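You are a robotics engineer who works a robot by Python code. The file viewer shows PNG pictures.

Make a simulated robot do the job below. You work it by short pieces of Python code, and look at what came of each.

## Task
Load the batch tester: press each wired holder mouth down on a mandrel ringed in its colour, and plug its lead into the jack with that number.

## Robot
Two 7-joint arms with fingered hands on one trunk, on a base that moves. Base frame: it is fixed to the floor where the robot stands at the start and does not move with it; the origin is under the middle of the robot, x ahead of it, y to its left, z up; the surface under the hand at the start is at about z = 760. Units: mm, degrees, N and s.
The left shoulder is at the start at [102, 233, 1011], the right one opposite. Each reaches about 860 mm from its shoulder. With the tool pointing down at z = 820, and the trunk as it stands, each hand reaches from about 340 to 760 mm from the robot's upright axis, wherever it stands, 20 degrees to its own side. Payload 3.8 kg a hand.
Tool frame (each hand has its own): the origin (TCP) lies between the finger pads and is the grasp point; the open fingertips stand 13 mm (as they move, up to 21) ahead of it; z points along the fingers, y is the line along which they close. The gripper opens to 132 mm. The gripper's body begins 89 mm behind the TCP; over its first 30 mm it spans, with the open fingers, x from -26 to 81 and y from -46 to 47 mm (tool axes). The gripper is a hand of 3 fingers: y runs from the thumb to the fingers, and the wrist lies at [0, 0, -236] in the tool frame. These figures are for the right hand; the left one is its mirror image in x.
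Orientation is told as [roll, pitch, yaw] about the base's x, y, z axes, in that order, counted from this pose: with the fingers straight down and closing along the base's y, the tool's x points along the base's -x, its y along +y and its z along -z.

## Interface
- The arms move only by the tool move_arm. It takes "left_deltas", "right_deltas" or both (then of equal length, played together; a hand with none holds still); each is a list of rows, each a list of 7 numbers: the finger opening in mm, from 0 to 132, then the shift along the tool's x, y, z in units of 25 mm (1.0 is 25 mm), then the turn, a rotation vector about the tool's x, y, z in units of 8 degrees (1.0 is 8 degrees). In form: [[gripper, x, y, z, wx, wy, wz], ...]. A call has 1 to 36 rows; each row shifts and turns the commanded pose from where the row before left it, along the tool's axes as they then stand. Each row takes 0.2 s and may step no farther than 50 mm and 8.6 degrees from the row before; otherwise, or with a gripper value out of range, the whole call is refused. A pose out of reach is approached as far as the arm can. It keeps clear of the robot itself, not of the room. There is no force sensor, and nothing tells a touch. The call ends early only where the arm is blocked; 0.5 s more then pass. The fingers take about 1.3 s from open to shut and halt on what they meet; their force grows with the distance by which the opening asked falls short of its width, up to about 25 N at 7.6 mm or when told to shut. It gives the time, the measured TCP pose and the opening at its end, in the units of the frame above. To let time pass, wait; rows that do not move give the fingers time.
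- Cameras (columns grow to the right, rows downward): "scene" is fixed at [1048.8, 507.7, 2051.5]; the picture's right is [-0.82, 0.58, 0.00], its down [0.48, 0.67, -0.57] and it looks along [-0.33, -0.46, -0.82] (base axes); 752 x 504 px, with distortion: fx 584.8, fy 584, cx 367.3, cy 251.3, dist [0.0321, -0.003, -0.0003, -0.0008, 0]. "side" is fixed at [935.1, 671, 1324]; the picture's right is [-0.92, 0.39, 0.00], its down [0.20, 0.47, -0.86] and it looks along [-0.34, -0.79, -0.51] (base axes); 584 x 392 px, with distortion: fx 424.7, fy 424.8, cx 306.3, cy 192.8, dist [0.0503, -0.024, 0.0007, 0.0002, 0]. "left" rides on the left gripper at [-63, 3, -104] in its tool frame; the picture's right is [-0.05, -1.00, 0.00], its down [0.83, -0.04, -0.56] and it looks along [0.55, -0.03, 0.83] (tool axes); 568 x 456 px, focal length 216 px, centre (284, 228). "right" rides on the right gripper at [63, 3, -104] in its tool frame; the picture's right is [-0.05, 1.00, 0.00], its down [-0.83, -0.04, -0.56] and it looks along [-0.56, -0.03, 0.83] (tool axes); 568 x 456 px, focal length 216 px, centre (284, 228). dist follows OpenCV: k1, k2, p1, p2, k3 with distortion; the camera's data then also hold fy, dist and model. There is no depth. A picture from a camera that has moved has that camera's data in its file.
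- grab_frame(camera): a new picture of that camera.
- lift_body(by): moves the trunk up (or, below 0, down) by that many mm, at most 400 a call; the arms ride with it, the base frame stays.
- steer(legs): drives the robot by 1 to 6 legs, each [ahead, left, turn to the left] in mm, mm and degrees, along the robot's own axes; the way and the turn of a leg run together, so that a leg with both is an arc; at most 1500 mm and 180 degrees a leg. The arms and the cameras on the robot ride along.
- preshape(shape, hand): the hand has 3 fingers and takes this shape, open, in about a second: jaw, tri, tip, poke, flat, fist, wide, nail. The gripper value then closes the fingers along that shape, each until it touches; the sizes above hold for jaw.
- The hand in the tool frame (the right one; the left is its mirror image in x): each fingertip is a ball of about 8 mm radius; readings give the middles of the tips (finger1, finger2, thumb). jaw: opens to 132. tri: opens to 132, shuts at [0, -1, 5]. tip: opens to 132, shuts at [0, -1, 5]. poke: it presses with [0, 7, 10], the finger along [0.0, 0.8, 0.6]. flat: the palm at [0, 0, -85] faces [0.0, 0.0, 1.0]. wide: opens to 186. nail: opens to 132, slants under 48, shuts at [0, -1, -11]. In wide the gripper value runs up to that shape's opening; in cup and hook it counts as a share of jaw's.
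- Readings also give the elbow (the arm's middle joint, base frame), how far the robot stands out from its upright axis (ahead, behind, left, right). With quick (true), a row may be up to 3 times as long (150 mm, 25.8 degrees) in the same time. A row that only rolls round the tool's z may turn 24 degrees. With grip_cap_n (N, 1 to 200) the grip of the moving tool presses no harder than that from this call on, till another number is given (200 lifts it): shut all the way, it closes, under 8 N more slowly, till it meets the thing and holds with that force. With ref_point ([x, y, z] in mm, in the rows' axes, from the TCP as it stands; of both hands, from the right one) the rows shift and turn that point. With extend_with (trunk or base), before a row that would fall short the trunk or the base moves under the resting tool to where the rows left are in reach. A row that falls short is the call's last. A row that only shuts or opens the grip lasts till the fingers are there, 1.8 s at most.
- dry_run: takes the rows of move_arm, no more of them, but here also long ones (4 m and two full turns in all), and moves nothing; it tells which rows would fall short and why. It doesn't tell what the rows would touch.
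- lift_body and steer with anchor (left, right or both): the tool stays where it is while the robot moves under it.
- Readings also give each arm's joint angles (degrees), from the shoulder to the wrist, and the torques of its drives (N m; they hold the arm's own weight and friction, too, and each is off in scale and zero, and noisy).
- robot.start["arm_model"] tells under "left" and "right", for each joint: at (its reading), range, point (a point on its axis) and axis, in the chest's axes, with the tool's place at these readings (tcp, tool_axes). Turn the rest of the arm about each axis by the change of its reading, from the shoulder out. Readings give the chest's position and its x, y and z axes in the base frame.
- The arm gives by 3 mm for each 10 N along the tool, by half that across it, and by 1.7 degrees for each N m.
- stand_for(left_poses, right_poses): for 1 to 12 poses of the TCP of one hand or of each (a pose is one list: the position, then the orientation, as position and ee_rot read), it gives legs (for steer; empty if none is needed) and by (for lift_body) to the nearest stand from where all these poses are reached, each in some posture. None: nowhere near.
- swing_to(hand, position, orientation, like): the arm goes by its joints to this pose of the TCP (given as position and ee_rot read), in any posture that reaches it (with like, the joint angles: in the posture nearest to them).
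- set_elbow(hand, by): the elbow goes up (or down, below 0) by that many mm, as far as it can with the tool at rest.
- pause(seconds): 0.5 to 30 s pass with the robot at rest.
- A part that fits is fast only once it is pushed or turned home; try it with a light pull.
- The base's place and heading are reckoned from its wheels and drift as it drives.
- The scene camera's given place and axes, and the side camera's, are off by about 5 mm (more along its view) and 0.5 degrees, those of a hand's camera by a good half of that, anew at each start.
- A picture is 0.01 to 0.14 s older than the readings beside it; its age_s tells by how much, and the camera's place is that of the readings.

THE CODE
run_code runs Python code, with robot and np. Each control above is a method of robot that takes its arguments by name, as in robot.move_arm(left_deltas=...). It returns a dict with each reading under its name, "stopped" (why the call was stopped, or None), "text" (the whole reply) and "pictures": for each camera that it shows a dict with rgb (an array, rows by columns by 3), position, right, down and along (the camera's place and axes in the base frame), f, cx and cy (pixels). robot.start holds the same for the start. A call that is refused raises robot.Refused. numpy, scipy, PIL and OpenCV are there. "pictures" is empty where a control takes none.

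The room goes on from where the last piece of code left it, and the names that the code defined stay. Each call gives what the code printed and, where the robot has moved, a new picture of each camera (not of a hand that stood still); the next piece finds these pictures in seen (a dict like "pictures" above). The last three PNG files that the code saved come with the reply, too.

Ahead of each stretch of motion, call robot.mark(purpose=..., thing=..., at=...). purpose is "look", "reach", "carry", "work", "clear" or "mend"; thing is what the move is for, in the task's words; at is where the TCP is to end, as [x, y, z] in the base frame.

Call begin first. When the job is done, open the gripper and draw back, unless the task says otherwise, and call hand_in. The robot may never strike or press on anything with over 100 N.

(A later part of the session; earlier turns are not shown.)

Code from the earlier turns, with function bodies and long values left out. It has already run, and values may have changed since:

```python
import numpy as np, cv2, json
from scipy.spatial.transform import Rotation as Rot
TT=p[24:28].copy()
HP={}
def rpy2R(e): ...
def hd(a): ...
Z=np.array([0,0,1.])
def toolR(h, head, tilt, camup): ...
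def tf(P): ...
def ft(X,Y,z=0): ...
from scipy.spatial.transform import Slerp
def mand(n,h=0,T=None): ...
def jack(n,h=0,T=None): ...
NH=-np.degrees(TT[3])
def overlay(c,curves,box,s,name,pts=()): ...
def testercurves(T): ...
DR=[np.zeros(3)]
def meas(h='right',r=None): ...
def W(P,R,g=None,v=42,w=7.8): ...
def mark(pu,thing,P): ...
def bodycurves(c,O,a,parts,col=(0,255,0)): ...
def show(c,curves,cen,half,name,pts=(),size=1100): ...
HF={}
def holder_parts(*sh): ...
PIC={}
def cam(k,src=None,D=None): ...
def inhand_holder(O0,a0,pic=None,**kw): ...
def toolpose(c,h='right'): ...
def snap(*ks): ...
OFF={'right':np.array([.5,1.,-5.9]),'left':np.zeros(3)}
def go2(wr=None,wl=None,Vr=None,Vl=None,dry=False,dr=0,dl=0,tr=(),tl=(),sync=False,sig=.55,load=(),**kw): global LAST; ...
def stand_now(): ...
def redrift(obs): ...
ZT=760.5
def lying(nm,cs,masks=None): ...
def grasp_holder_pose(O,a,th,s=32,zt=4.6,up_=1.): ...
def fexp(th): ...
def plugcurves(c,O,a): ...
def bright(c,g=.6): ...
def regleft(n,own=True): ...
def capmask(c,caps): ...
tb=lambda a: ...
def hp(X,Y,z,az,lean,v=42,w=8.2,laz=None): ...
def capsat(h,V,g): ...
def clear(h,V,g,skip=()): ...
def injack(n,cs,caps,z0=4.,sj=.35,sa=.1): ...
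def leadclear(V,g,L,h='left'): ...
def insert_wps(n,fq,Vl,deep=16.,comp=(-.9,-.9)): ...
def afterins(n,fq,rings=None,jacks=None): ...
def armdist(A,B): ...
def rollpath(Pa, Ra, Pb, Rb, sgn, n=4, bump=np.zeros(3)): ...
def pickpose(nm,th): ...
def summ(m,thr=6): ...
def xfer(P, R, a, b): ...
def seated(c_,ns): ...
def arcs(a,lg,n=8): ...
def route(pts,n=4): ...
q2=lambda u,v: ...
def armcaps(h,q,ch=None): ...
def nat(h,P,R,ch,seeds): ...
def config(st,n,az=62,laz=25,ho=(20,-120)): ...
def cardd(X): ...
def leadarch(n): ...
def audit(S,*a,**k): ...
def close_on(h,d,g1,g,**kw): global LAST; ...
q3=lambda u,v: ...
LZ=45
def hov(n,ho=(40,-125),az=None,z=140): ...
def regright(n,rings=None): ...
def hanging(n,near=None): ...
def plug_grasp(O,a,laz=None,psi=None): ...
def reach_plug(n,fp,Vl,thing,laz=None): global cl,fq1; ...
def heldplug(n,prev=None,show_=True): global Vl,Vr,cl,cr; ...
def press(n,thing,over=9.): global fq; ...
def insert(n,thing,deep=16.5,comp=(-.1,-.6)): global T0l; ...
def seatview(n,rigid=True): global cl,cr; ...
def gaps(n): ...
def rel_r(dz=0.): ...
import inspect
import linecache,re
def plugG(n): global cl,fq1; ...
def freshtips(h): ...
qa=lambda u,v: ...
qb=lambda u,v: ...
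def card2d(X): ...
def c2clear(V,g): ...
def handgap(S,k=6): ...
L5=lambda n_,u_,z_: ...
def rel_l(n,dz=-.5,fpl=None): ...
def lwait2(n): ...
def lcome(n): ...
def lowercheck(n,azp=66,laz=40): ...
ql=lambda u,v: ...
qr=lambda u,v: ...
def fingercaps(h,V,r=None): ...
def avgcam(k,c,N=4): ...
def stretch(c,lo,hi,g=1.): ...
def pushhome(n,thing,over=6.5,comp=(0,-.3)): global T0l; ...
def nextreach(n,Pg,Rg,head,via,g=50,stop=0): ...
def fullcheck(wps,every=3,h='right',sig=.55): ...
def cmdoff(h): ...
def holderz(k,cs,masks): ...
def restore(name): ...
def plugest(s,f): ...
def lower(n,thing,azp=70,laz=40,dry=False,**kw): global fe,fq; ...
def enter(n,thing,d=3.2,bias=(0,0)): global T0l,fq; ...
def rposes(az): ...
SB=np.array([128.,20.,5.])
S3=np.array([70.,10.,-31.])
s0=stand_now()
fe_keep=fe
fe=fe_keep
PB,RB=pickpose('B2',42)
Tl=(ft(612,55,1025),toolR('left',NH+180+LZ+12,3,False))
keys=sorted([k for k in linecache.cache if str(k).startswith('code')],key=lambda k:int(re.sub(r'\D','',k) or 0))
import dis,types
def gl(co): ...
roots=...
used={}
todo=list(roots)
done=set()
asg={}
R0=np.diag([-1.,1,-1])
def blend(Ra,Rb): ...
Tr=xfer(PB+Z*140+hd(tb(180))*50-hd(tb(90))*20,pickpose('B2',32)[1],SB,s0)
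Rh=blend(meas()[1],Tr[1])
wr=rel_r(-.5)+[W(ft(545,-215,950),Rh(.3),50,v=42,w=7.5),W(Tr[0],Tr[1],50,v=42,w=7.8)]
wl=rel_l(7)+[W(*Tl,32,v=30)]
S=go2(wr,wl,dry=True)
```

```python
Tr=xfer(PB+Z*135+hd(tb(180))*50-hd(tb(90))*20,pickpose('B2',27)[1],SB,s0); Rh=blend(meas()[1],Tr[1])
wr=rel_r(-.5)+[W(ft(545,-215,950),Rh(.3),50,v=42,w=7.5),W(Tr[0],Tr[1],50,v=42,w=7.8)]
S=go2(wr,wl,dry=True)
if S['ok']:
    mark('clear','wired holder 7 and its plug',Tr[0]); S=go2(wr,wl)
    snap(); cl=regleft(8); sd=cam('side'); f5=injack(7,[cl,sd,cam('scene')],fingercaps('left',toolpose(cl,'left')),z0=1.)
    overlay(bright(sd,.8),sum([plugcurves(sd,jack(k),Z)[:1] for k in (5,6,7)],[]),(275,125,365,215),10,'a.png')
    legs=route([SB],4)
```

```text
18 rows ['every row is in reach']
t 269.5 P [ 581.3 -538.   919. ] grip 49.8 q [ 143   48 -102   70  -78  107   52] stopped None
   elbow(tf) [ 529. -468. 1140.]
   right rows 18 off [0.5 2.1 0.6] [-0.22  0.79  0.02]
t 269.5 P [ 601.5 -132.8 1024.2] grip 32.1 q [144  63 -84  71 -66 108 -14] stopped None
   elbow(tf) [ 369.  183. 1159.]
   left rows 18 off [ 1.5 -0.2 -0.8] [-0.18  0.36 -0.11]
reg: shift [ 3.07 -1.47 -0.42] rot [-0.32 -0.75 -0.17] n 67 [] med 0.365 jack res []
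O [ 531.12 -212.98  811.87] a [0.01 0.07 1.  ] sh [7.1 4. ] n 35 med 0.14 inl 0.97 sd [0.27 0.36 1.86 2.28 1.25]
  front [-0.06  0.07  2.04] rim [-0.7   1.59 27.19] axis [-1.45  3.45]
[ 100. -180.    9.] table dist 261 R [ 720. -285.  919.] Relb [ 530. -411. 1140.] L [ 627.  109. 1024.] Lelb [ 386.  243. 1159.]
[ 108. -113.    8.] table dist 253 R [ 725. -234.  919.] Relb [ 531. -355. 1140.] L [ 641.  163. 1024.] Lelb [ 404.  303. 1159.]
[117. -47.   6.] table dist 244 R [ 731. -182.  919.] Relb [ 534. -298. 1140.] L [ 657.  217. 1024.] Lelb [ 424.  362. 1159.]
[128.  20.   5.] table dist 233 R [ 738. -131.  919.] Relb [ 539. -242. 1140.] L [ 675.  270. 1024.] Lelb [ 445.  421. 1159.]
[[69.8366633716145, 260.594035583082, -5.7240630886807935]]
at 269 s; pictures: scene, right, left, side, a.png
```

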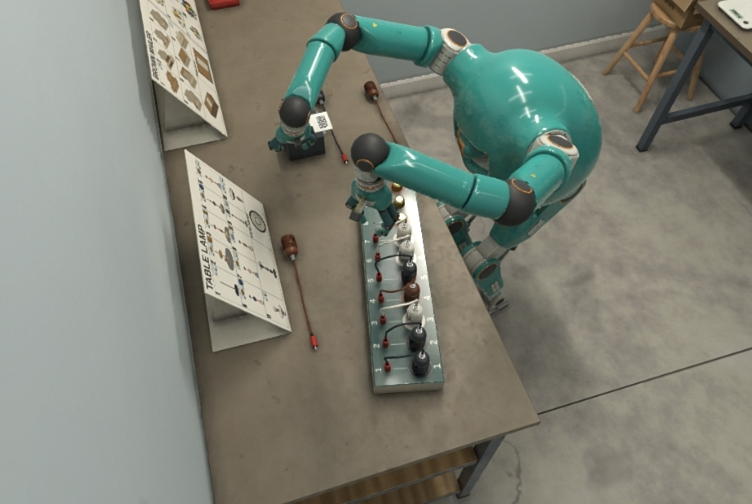

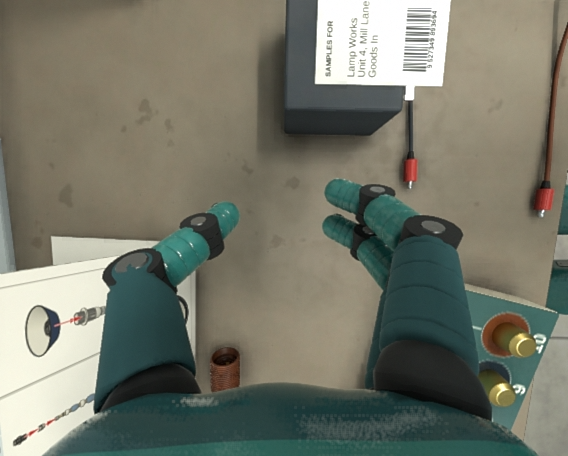

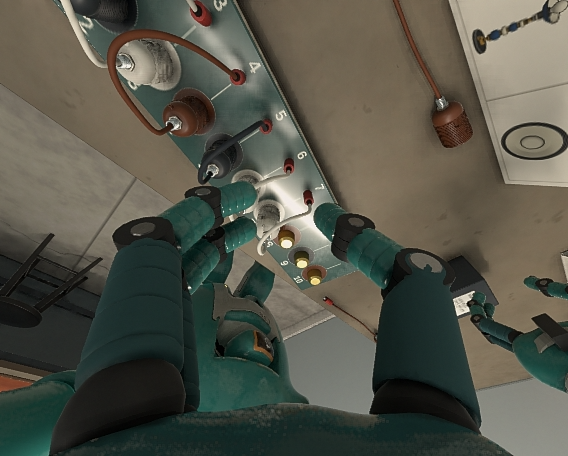

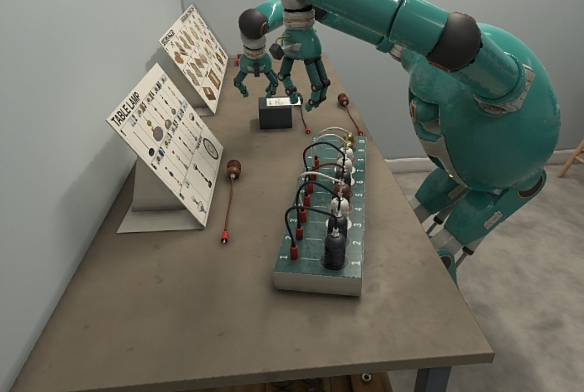

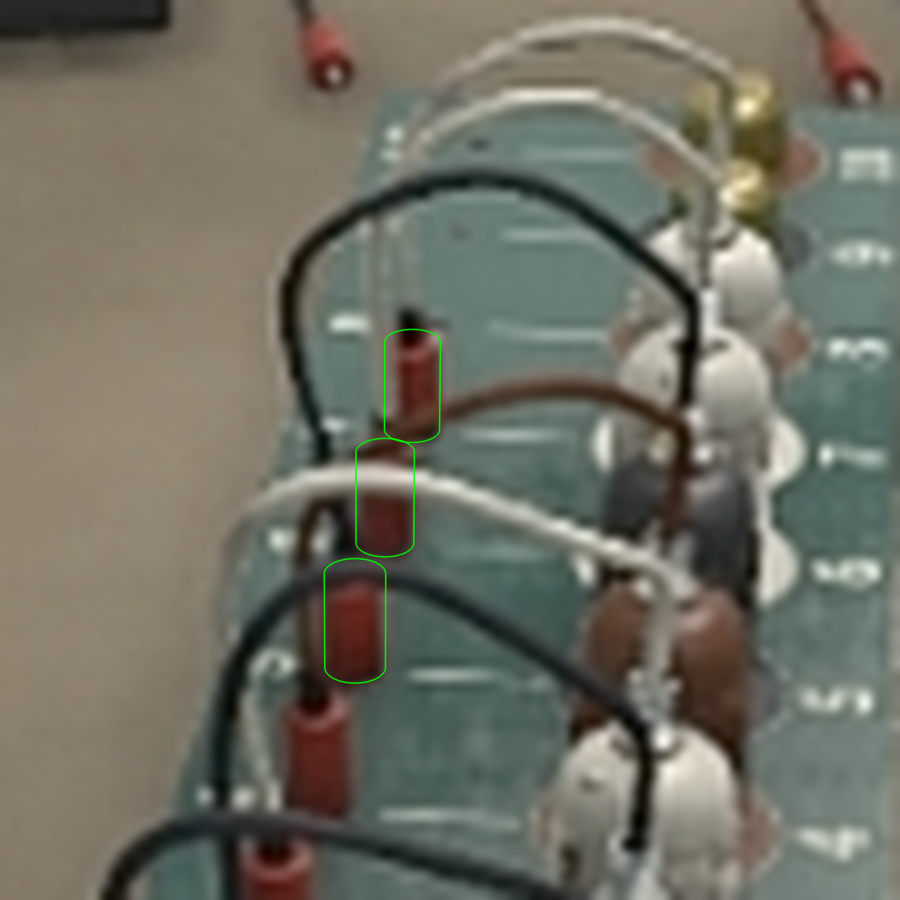

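```python
cl=cam('left'); cr=cam('right'); HF['B2']=dict(O=np.r_[HP['B2'][0][:2],ZT+18.7]+hd(HP['B2'][1])*27,a=-hd(HP['B2'][1]))
f=lying('B2',[cl,cam('side'),cam('scene')]); HF['B2']=f; f=lying('B2',[cl,cam('side'),cam('scene')]); HF['B2']=f; print(tf(f['O']))
show(bright(cl,.8),bodycurves(cl,f['O'],f['a'],holder_parts()),f['O']+f['a']*30,45,'a.png',pts=f['E'][0],size=630)
mark('reach','brown wired holder',PB); LAST=robot.steer(legs=legs); print(LAST['stopped'],LAST['robot x, y, heading'],stand_now()); DR.append(DR[-1].copy()); OFF['right']=np.zeros(3); OFF['left']=np.zeros(3)
snap(); overlay(bright(cam('left'),.8),testercurves(TT),(60,0,400,340),3,'b.png'); overlay(bright(cam('right'),.8),testercurves(TT)+bodycurves(cam('right'),f['O'],f['a'],holder_parts()),(168,100,568,456),3,'c.png')
```

```text
O [ 709.43 -372.64  778.97] a [0.3  0.95 0.  ] sh [] n 177 med 0.27 inl 0.88 sd [0.17 0.38 0.43 0.26 0.29]
  moved [ 2.67  5.02 -0.23] head -107.4
O [ 709.42 -372.68  778.95] a [0.3  0.95 0.  ] sh [] n 177 med 0.27 inl 0.88 sd [0.17 0.38 0.43 0.26 0.29]
  moved [-0.   -0.04 -0.02] head -107.4
[ 788.9  -140.72  778.95]
None [118.2, -3.5, -13.6] [129.    18.99   4.82]
at 273 s; pictures: scene, right, left, side, a.png, b.png, c.png
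```

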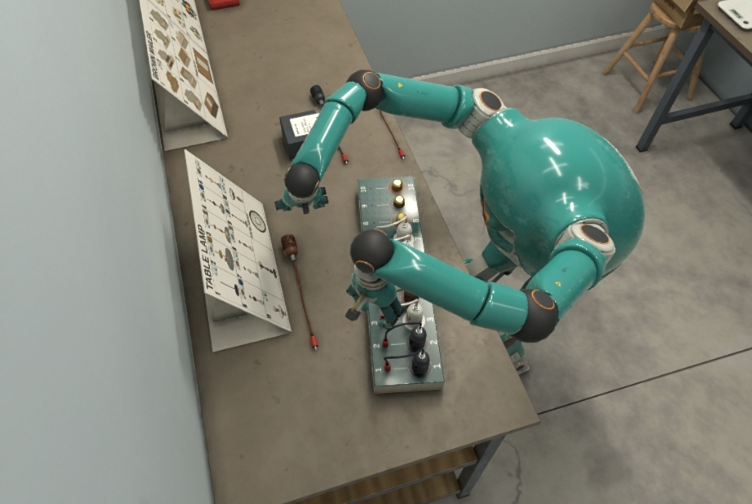

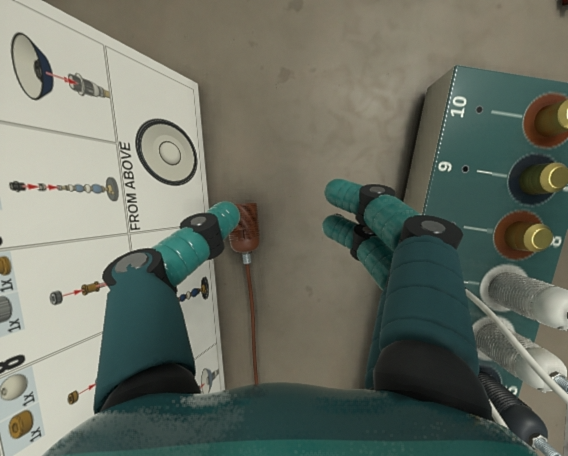

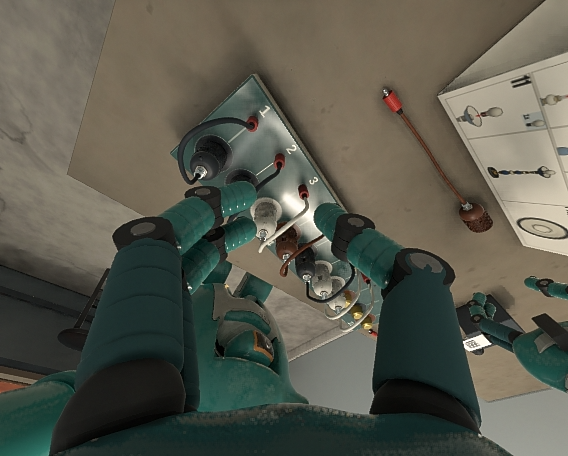

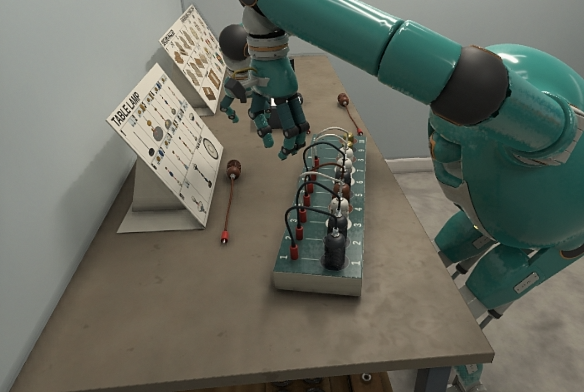

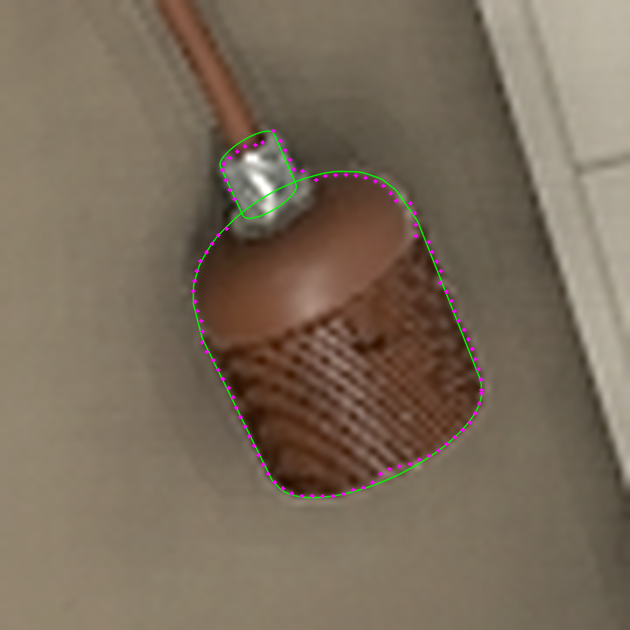

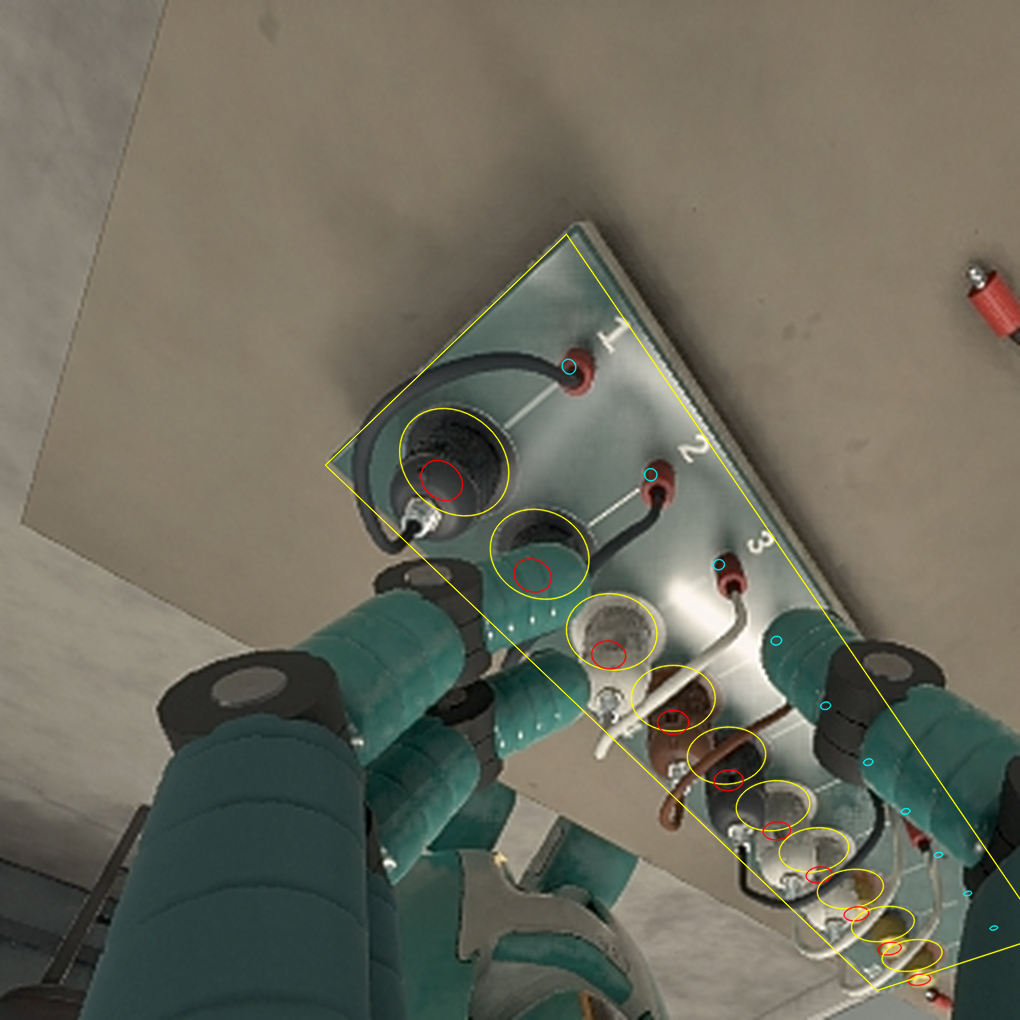

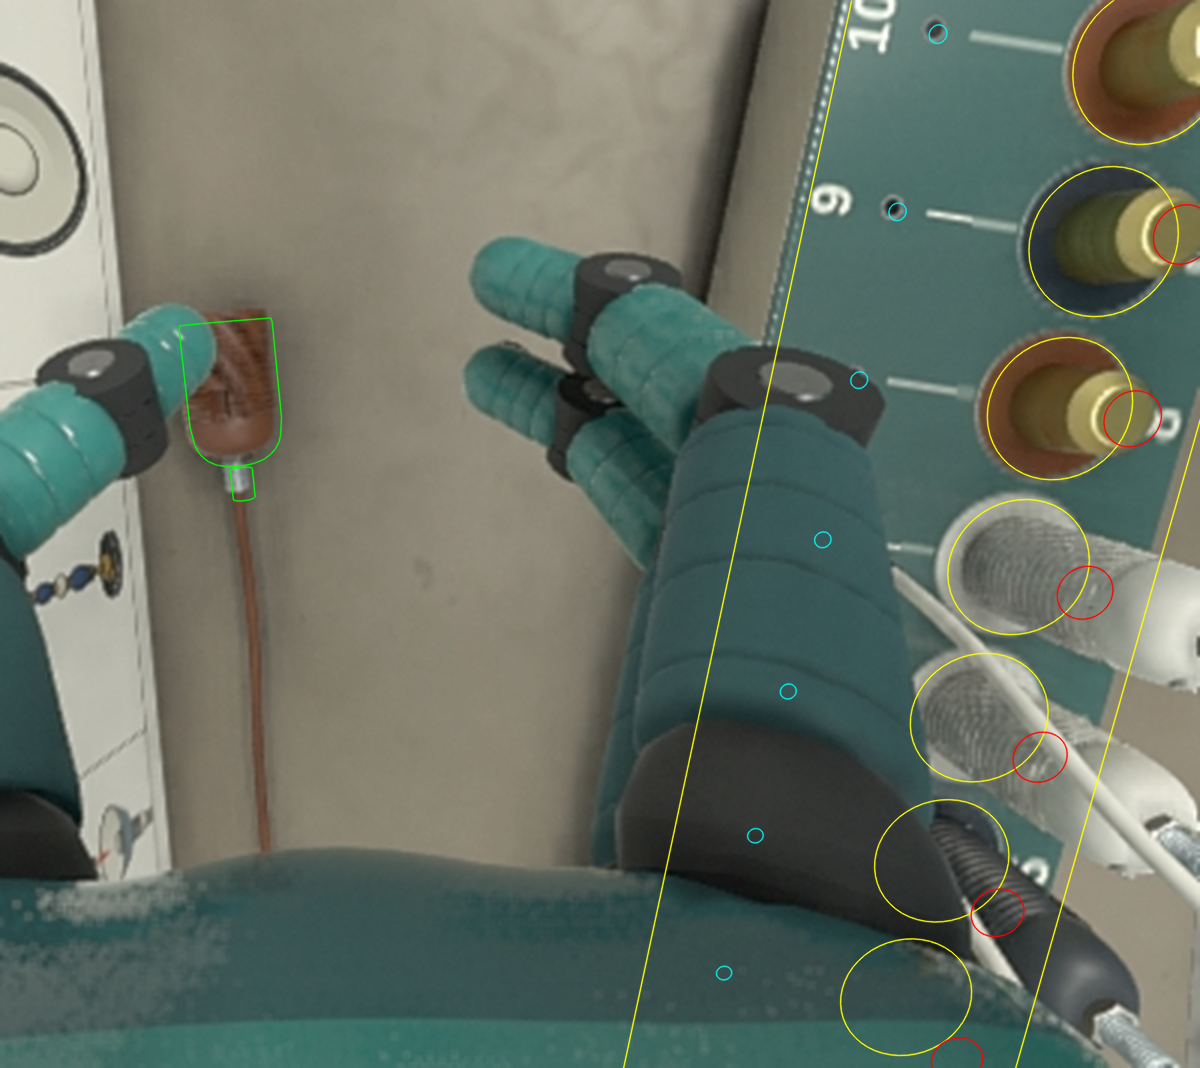

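```python
qR=lambda u,v:(np.array([u,v])+.5)/3-.5+[168,100]; qL=lambda u,v:(np.array([u,v])+.5)/3-.5+[60,0]
redrift([('right',jack(10),qR(935,31)),('right',jack(9),qR(893,207)),('right',mand(8),qR(1053,404)),('right',mand(9),qR(1098,238)),('left',mand(1),qL(459,461)),('left',mand(3),qL(617,637))]); print(stand_now())
cr=cam('right'); cl=cam('left'); mr=capmask(cr,fingercaps('right',toolpose(cr)))
f=lying('B2',[cr],masks=[mr]); HF['B2']=f; f=lying('B2',[cr],masks=[mr]); HF['B2']=f; print(tf(f['O']))
show(bright(cr,.8),bodycurves(cr,f['O'],f['a'],holder_parts()),f['O']+f['a']*30,45,'a.png',pts=f['E'][0],size=720)
Pg,Rg,head=grasp_holder_pose(f['O'],f['a'],42); print(tf(Pg),min(cardd(A+t*(B-A))-r for A,B,r in capsat('right',(Pg,Rg),50) for t in (0,.5,1)))
OFF['right']=cmdoff('right'); print(OFF)
wr=[W(Pg+Z*46-hd(head)*8+hd(tb(180))*4,Rg,50,v=30,w=6),W(Pg,Rg,50,v=14)]
S=go2(wr,dry=True); audit(S,every=2)
```

```text
drift [  8.98 -17.9    0.92] res 1.6
[127.16  19.88   4.92]
O [ 709.66 -374.67  779.31] a [ 0.3   0.95 -0.  ] sh [] n 76 med 0.18 inl 0.92 sd [0.24 0.16 0.61 0.26 0.31]
  moved [ 0.24 -1.99  0.36] head -107.5
O [ 709.66 -374.67  779.31] a [ 0.3   0.95 -0.  ] sh [] n 76 med 0.18 inl 0.92 sd [0.24 0.16 0.61 0.27 0.31]
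  moved [ 0.  0. -0.] head -107.5
[ 789.73 -142.55  779.31]
[ 788.97 -107.47  783.42] 15.685383608122073
{'right': array([ 0.91,  0.4 , -0.93]), 'left': array([0., 0., 0.])}
9 rows ['every row is in reach']
0 arms 204  | r [ 743 -129  913] q[ 143   46 -104   68  -78  107   51] card 119 lead 115 e 0
2 arms 170  | r [ 765 -113  869] q[ 138   36 -108   58  -82  106   49] card 79 lead 118 e 0
4 arms 157  | r [ 785 -101  825] q[ 133   25 -112   44  -85  105   44] card 41 lead 67 e 0
6 arms 169  | r [ 788 -105  798] q[ 130   24 -113   42  -86  103   44] card 24 lead 51 e 0
8 arms 177  | r [ 789 -107  783] q[ 129   24 -113   41  -86  102   44] card 17 lead 43 e 0
{'right card': 18, 'right leads': 44, 'right -err': 0, 'arms': 157}
at 273 s; pictures: scene, side, a.png
```

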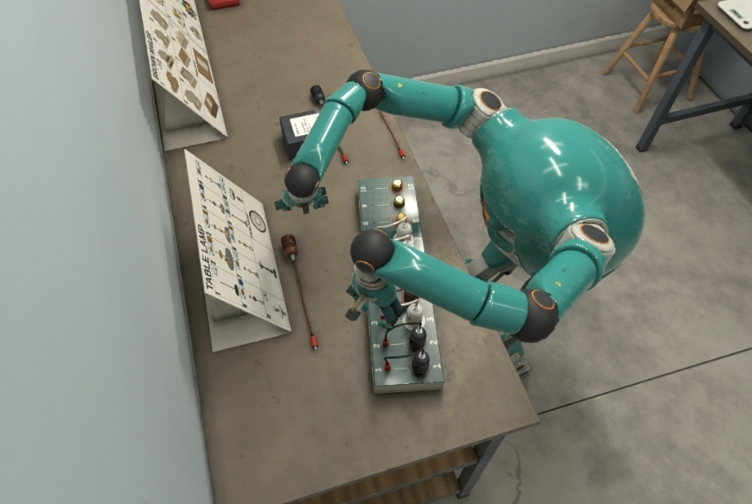

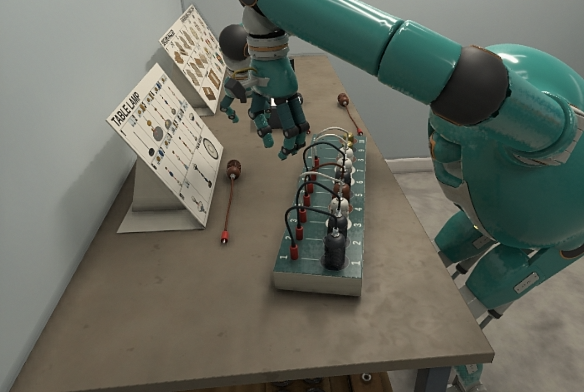

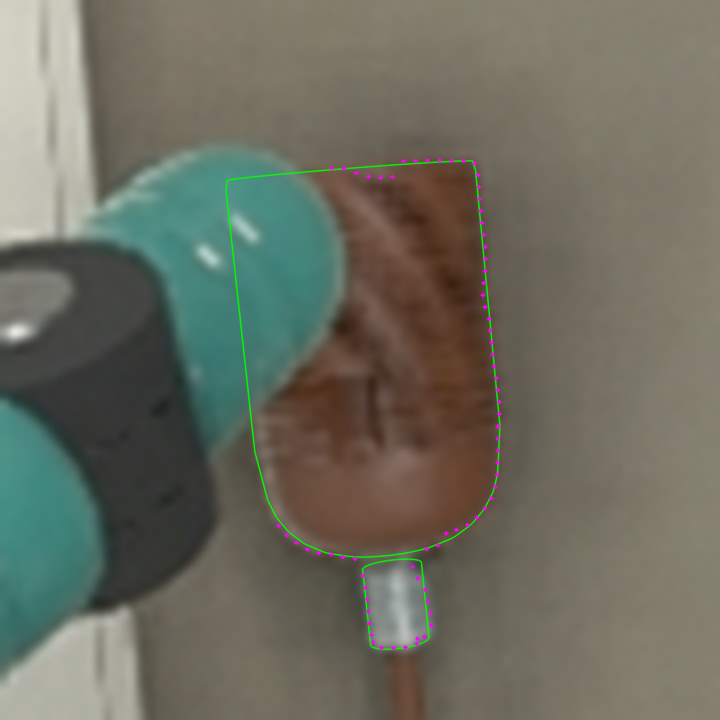

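```python
mark('reach','brown wired holder',Pg); S=go2(wr)
snap(); f=inhand_holder(fexp(42)['O'],fexp(42)['a'],pic=PIC['right'],sa=.03)
```

```text
t 274.9 P [ 719.8 -340.3  783. ] grip 49.8 q [ 129   24 -113   41  -86  102   45] stopped None
   elbow(tf) [ 559. -128. 1032.]
   right rows 9 off [ 0.2  0.7 -0.4] [ 0.03 -0.24 -0.08]
O [24.16 -2.48 26.07] a [-0.76 -0.01 -0.65] sh [] n 252 med 0.21 inl 0.87 sd [0.17 0.05 0.23 0.3  0.43]
theta 40.6 G [-0.12 -2.65  5.23]
at 275 s; pictures: scene, right, side, a.png
```

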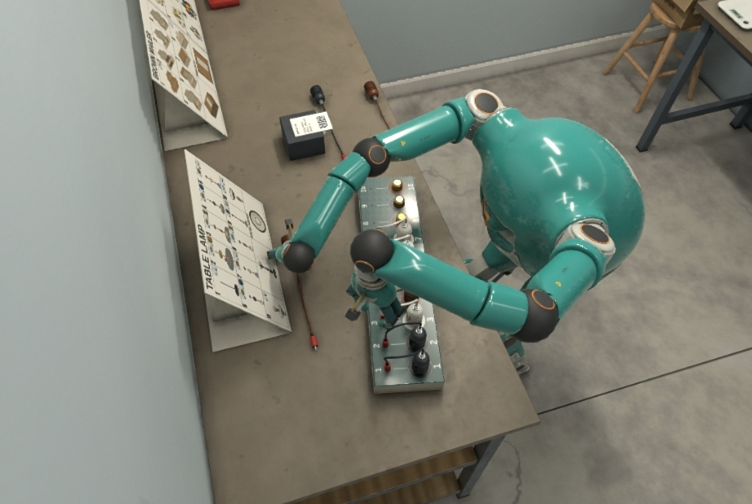

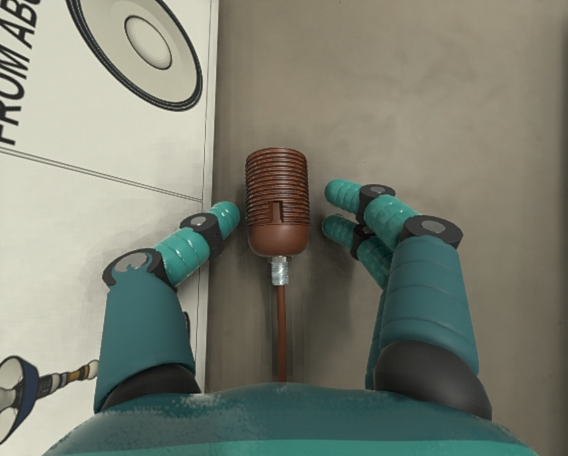

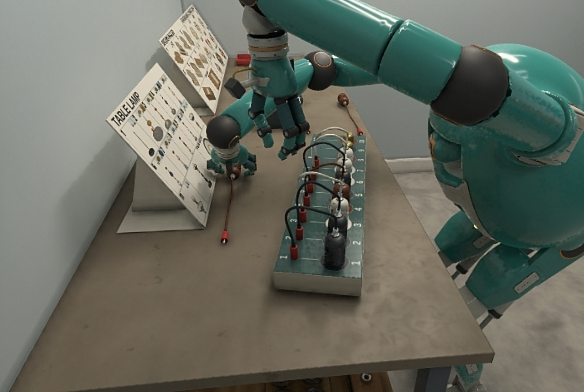

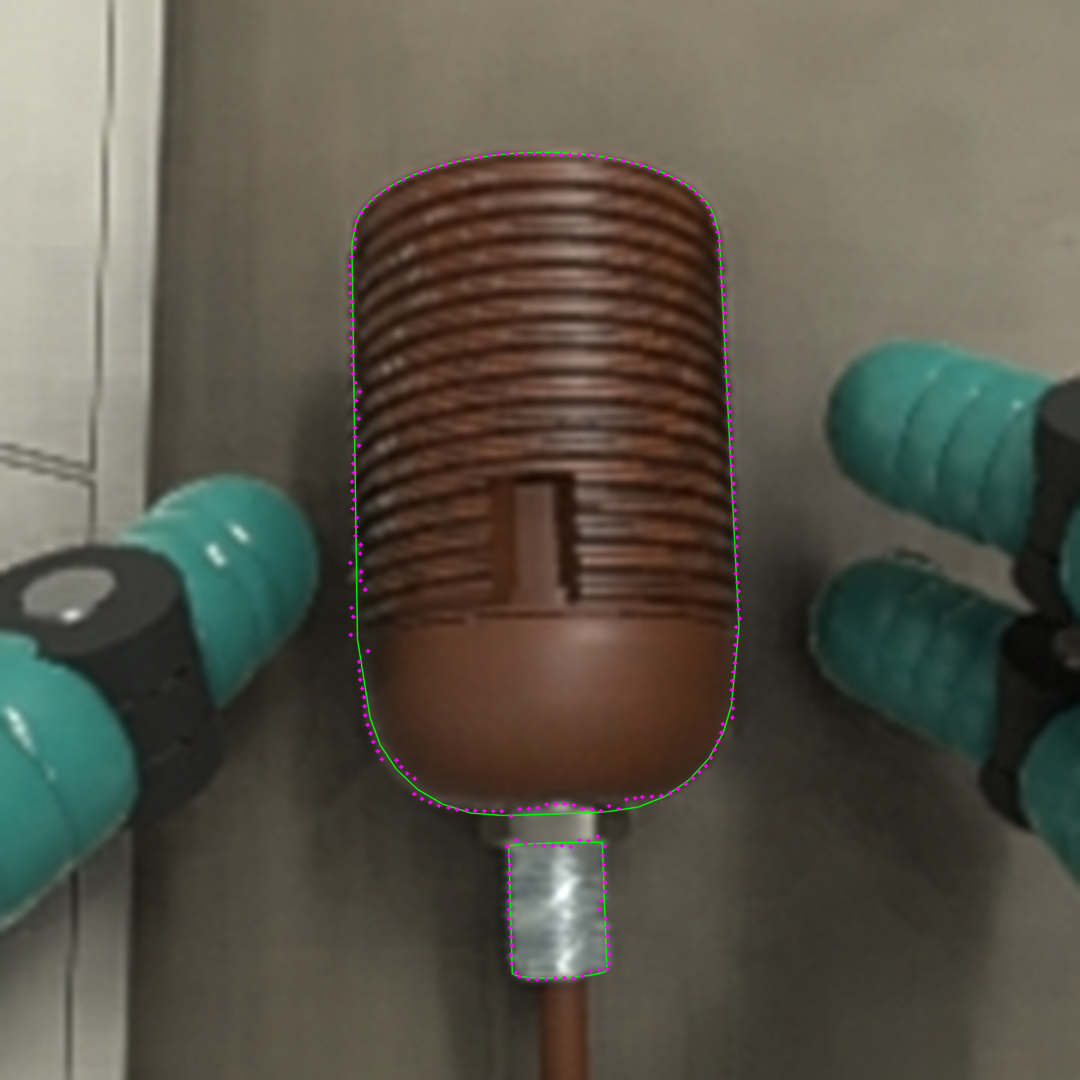

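```python
G=f['O']+32*f['a']; d=G-np.array([0,.5,4.3]); print(d)
close_on('right',d,44,20,grip_cap_n=13)
snap(); f=inhand_holder(fexp(42)['O'],fexp(42)['a'],pic=PIC['right'],sa=.03); fe=dict(O=f['O'],a=f['a']); P,R=meas()
wr=[W(P+Z*30+hd(tb(180))*3,R,v=18),hp(770,-115,905,88,70,v=42),hp(745,-50,995,88,32,v=44),hp(722,-15,1005,90,0,v=40)]
S=go2(wr,dry=True,sig=1.4); qs=audit(S,f=fe,every=2)
```

```text
[-0.12 -3.15  0.93]
t 276.3 P [ 721.7 -340.5  782.2] grip 32.9 q [ 128   23 -113   39  -86  102   44] stopped None
   elbow(tf) [ 561. -123. 1032.]
   [[12.7, 22.7, 4.9], [-12.3, 24.6, 4.6], [0.1, -23.7, 3.0]]
O [23.82  0.83 26.01] a [-0.75  0.   -0.66] sh [] n 256 med 0.27 inl 0.82 sd [0.18 0.06 0.25 0.32 0.43]
theta 41.0 G [-0.31  0.85  5.  ]
18 rows ['every row is in reach']
0 arms 175  | r [ 790 -141  781] q[ 129   23 -113   40  -86  102   44] card 21 lead 43 e 0
2 arms 169  | r [ 787 -140  799] q[ 131   25 -112   43  -85  103   45] card 34 lead 59 e 0
4 arms 167  | r [ 780 -131  844] q[ 136   32 -109   50  -81  103   46] card 64 lead 106 e 0
6 arms 197  | r [ 769 -112  900] q[ 142   40 -102   55  -74  103   46] card 107 lead 139 e 0
8 arms 240  | r [759 -87 943] q[145  47 -96  58 -67 100  47] card 144 lead 145 e 0
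10 arms 236  | r [748 -61 977] q[145  55 -89  63 -60  94  48] card 172 lead 150 e 0
12 arms 232  | r [737 -39 995] q[141  63 -82  70 -53  85  49] card 190 lead 151 e 0
14 arms 231  | r [ 728  -24 1001] q[135  69 -77  77 -46  76  46] card 199 lead 146 e 0
16 arms 231  | r [ 723  -16 1004] q[131  72 -74  81 -42  71  44] card 203 lead 142 e 0
17 arms 231  | r [ 722  -15 1005] q[130  72 -73  81 -42  70  44] card 204 lead 142 e 0
{'right card': 22, 'right leads': 43, 'right -err': 0, 'arms': 165}
at 276 s; pictures: scene, right, side, a.png
```

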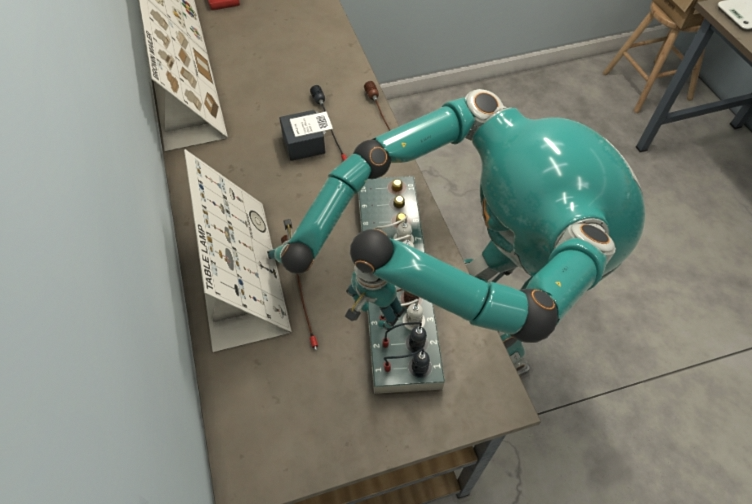

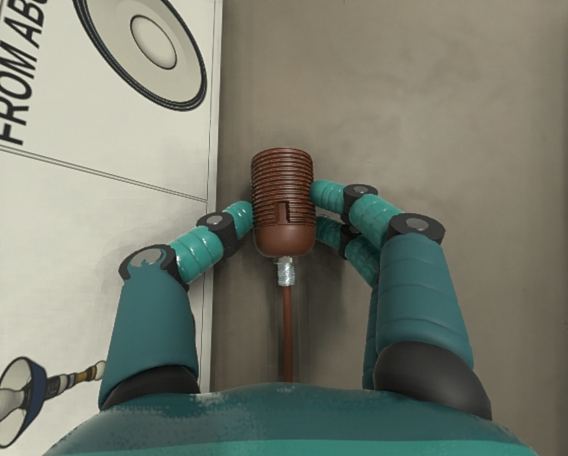

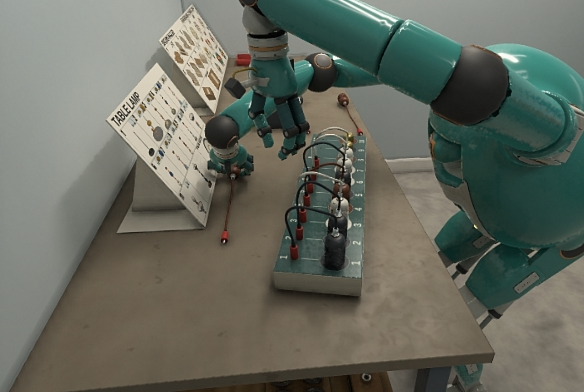

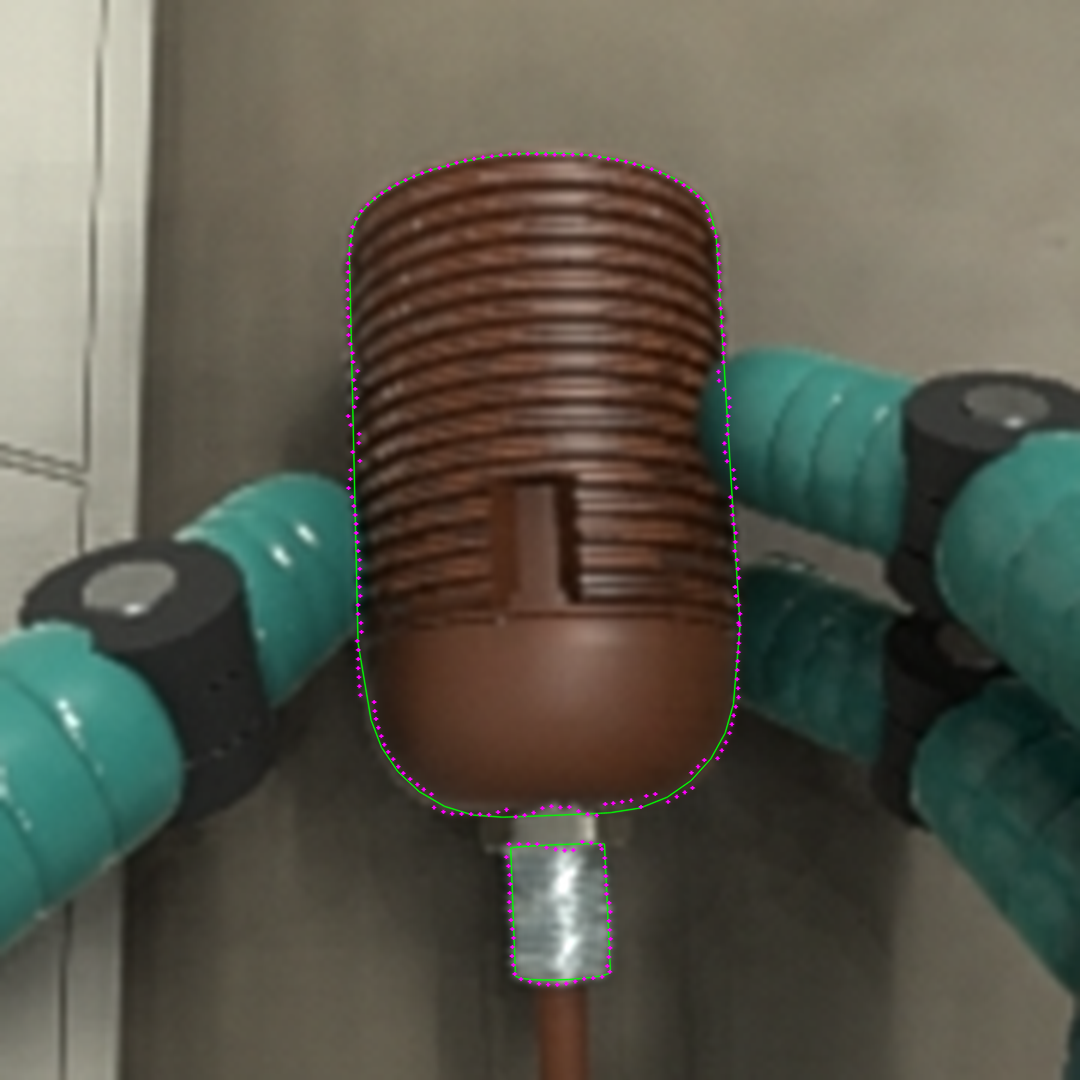

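```python
mark('carry','brown wired holder to mandrel 8',mand(8,170)); S=go2(wr,sig=1.4); print(LAST['right_fingertips'])
legs=route([S3],4)
```

```text
t 280.3 P [ 684.4 -237.8 1040. ] grip 32.6 q [129  72 -72  81 -42  71  44] stopped None
   elbow(tf) [ 502. -377. 1105.]
   right rows 18 off [ 1.1 -1.2 -0. ] [0.06 0.01 0.1 ]
[[12.7, 22.7, 4.9], [-12.3, 24.6, 4.6], [0.4, -24.3, 4.6]]
[114.  14.  -4.] table dist 247 R [ 697. -118. 1040.] Relb [ 422. -437. 1105.] L [ 695.  176. 1024.] Lelb [ 490.  365. 1164.]
[ 99.  11. -13.] table dist 262 R [ 655. -212. 1040.] Relb [ 333. -483. 1105.] L [ 698.   79. 1024.] Lelb [ 526.  298. 1164.]
[ 85.   9. -22.] table dist 276 R [ 599. -297. 1040.] Relb [ 239. -515. 1105.] L [ 687.  -16. 1024.] Lelb [ 551.  226. 1164.]
[ 70.  10. -31.] table dist 291 R [ 530. -373. 1040.] Relb [ 141. -532. 1105.] L [ 661. -109. 1024.] Lelb [ 565.  152. 1164.]
[[-54.232644076253614, -23.07036169728332, -35.922930177306775]]
at 281 s; pictures: scene, right, side
```

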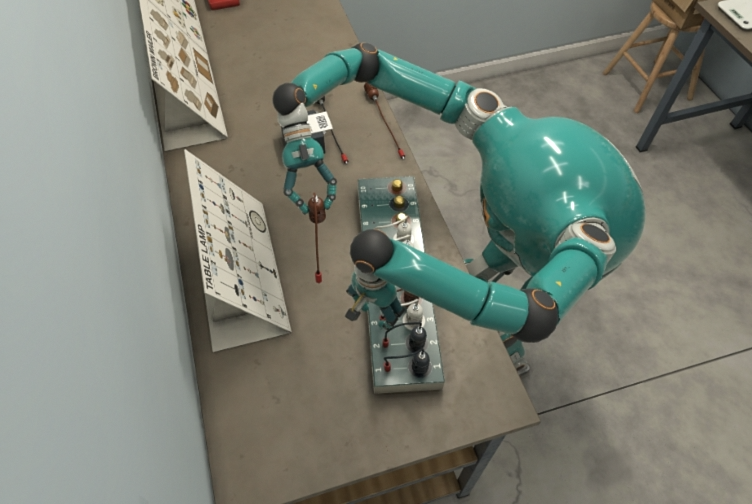

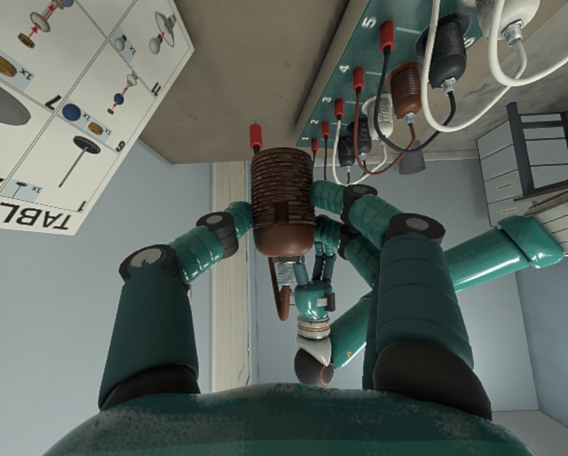

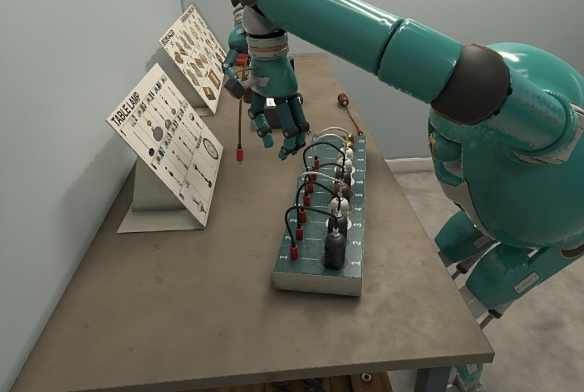

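```python
mark('carry','brown wired holder to mandrel 8',ft(530,-373,1040)); LAST=robot.steer(legs=legs); print(LAST['stopped'],LAST['robot x, y, heading'],stand_now(),LAST['right_fingertips']); DR.append(DR[-1].copy()); OFF['right']=np.zeros(3); OFF['left']=np.zeros(3)
snap(); overlay(bright(cam('left'),.8),testercurves(TT),(100,0,440,340),3,'b.png'); overlay(bright(cam('right'),.8),testercurves(TT),(228,0,568,340),3,'c.png')
```

```text
None [61.6, 6.8, -51.3] [ 70.22  11.67 -32.78] [[12.7, 22.7, 4.9], [-12.3, 24.6, 4.6], [0.4, -24.3, 4.6]]
at 285 s; pictures: scene, right, left, side, b.png, c.png
```

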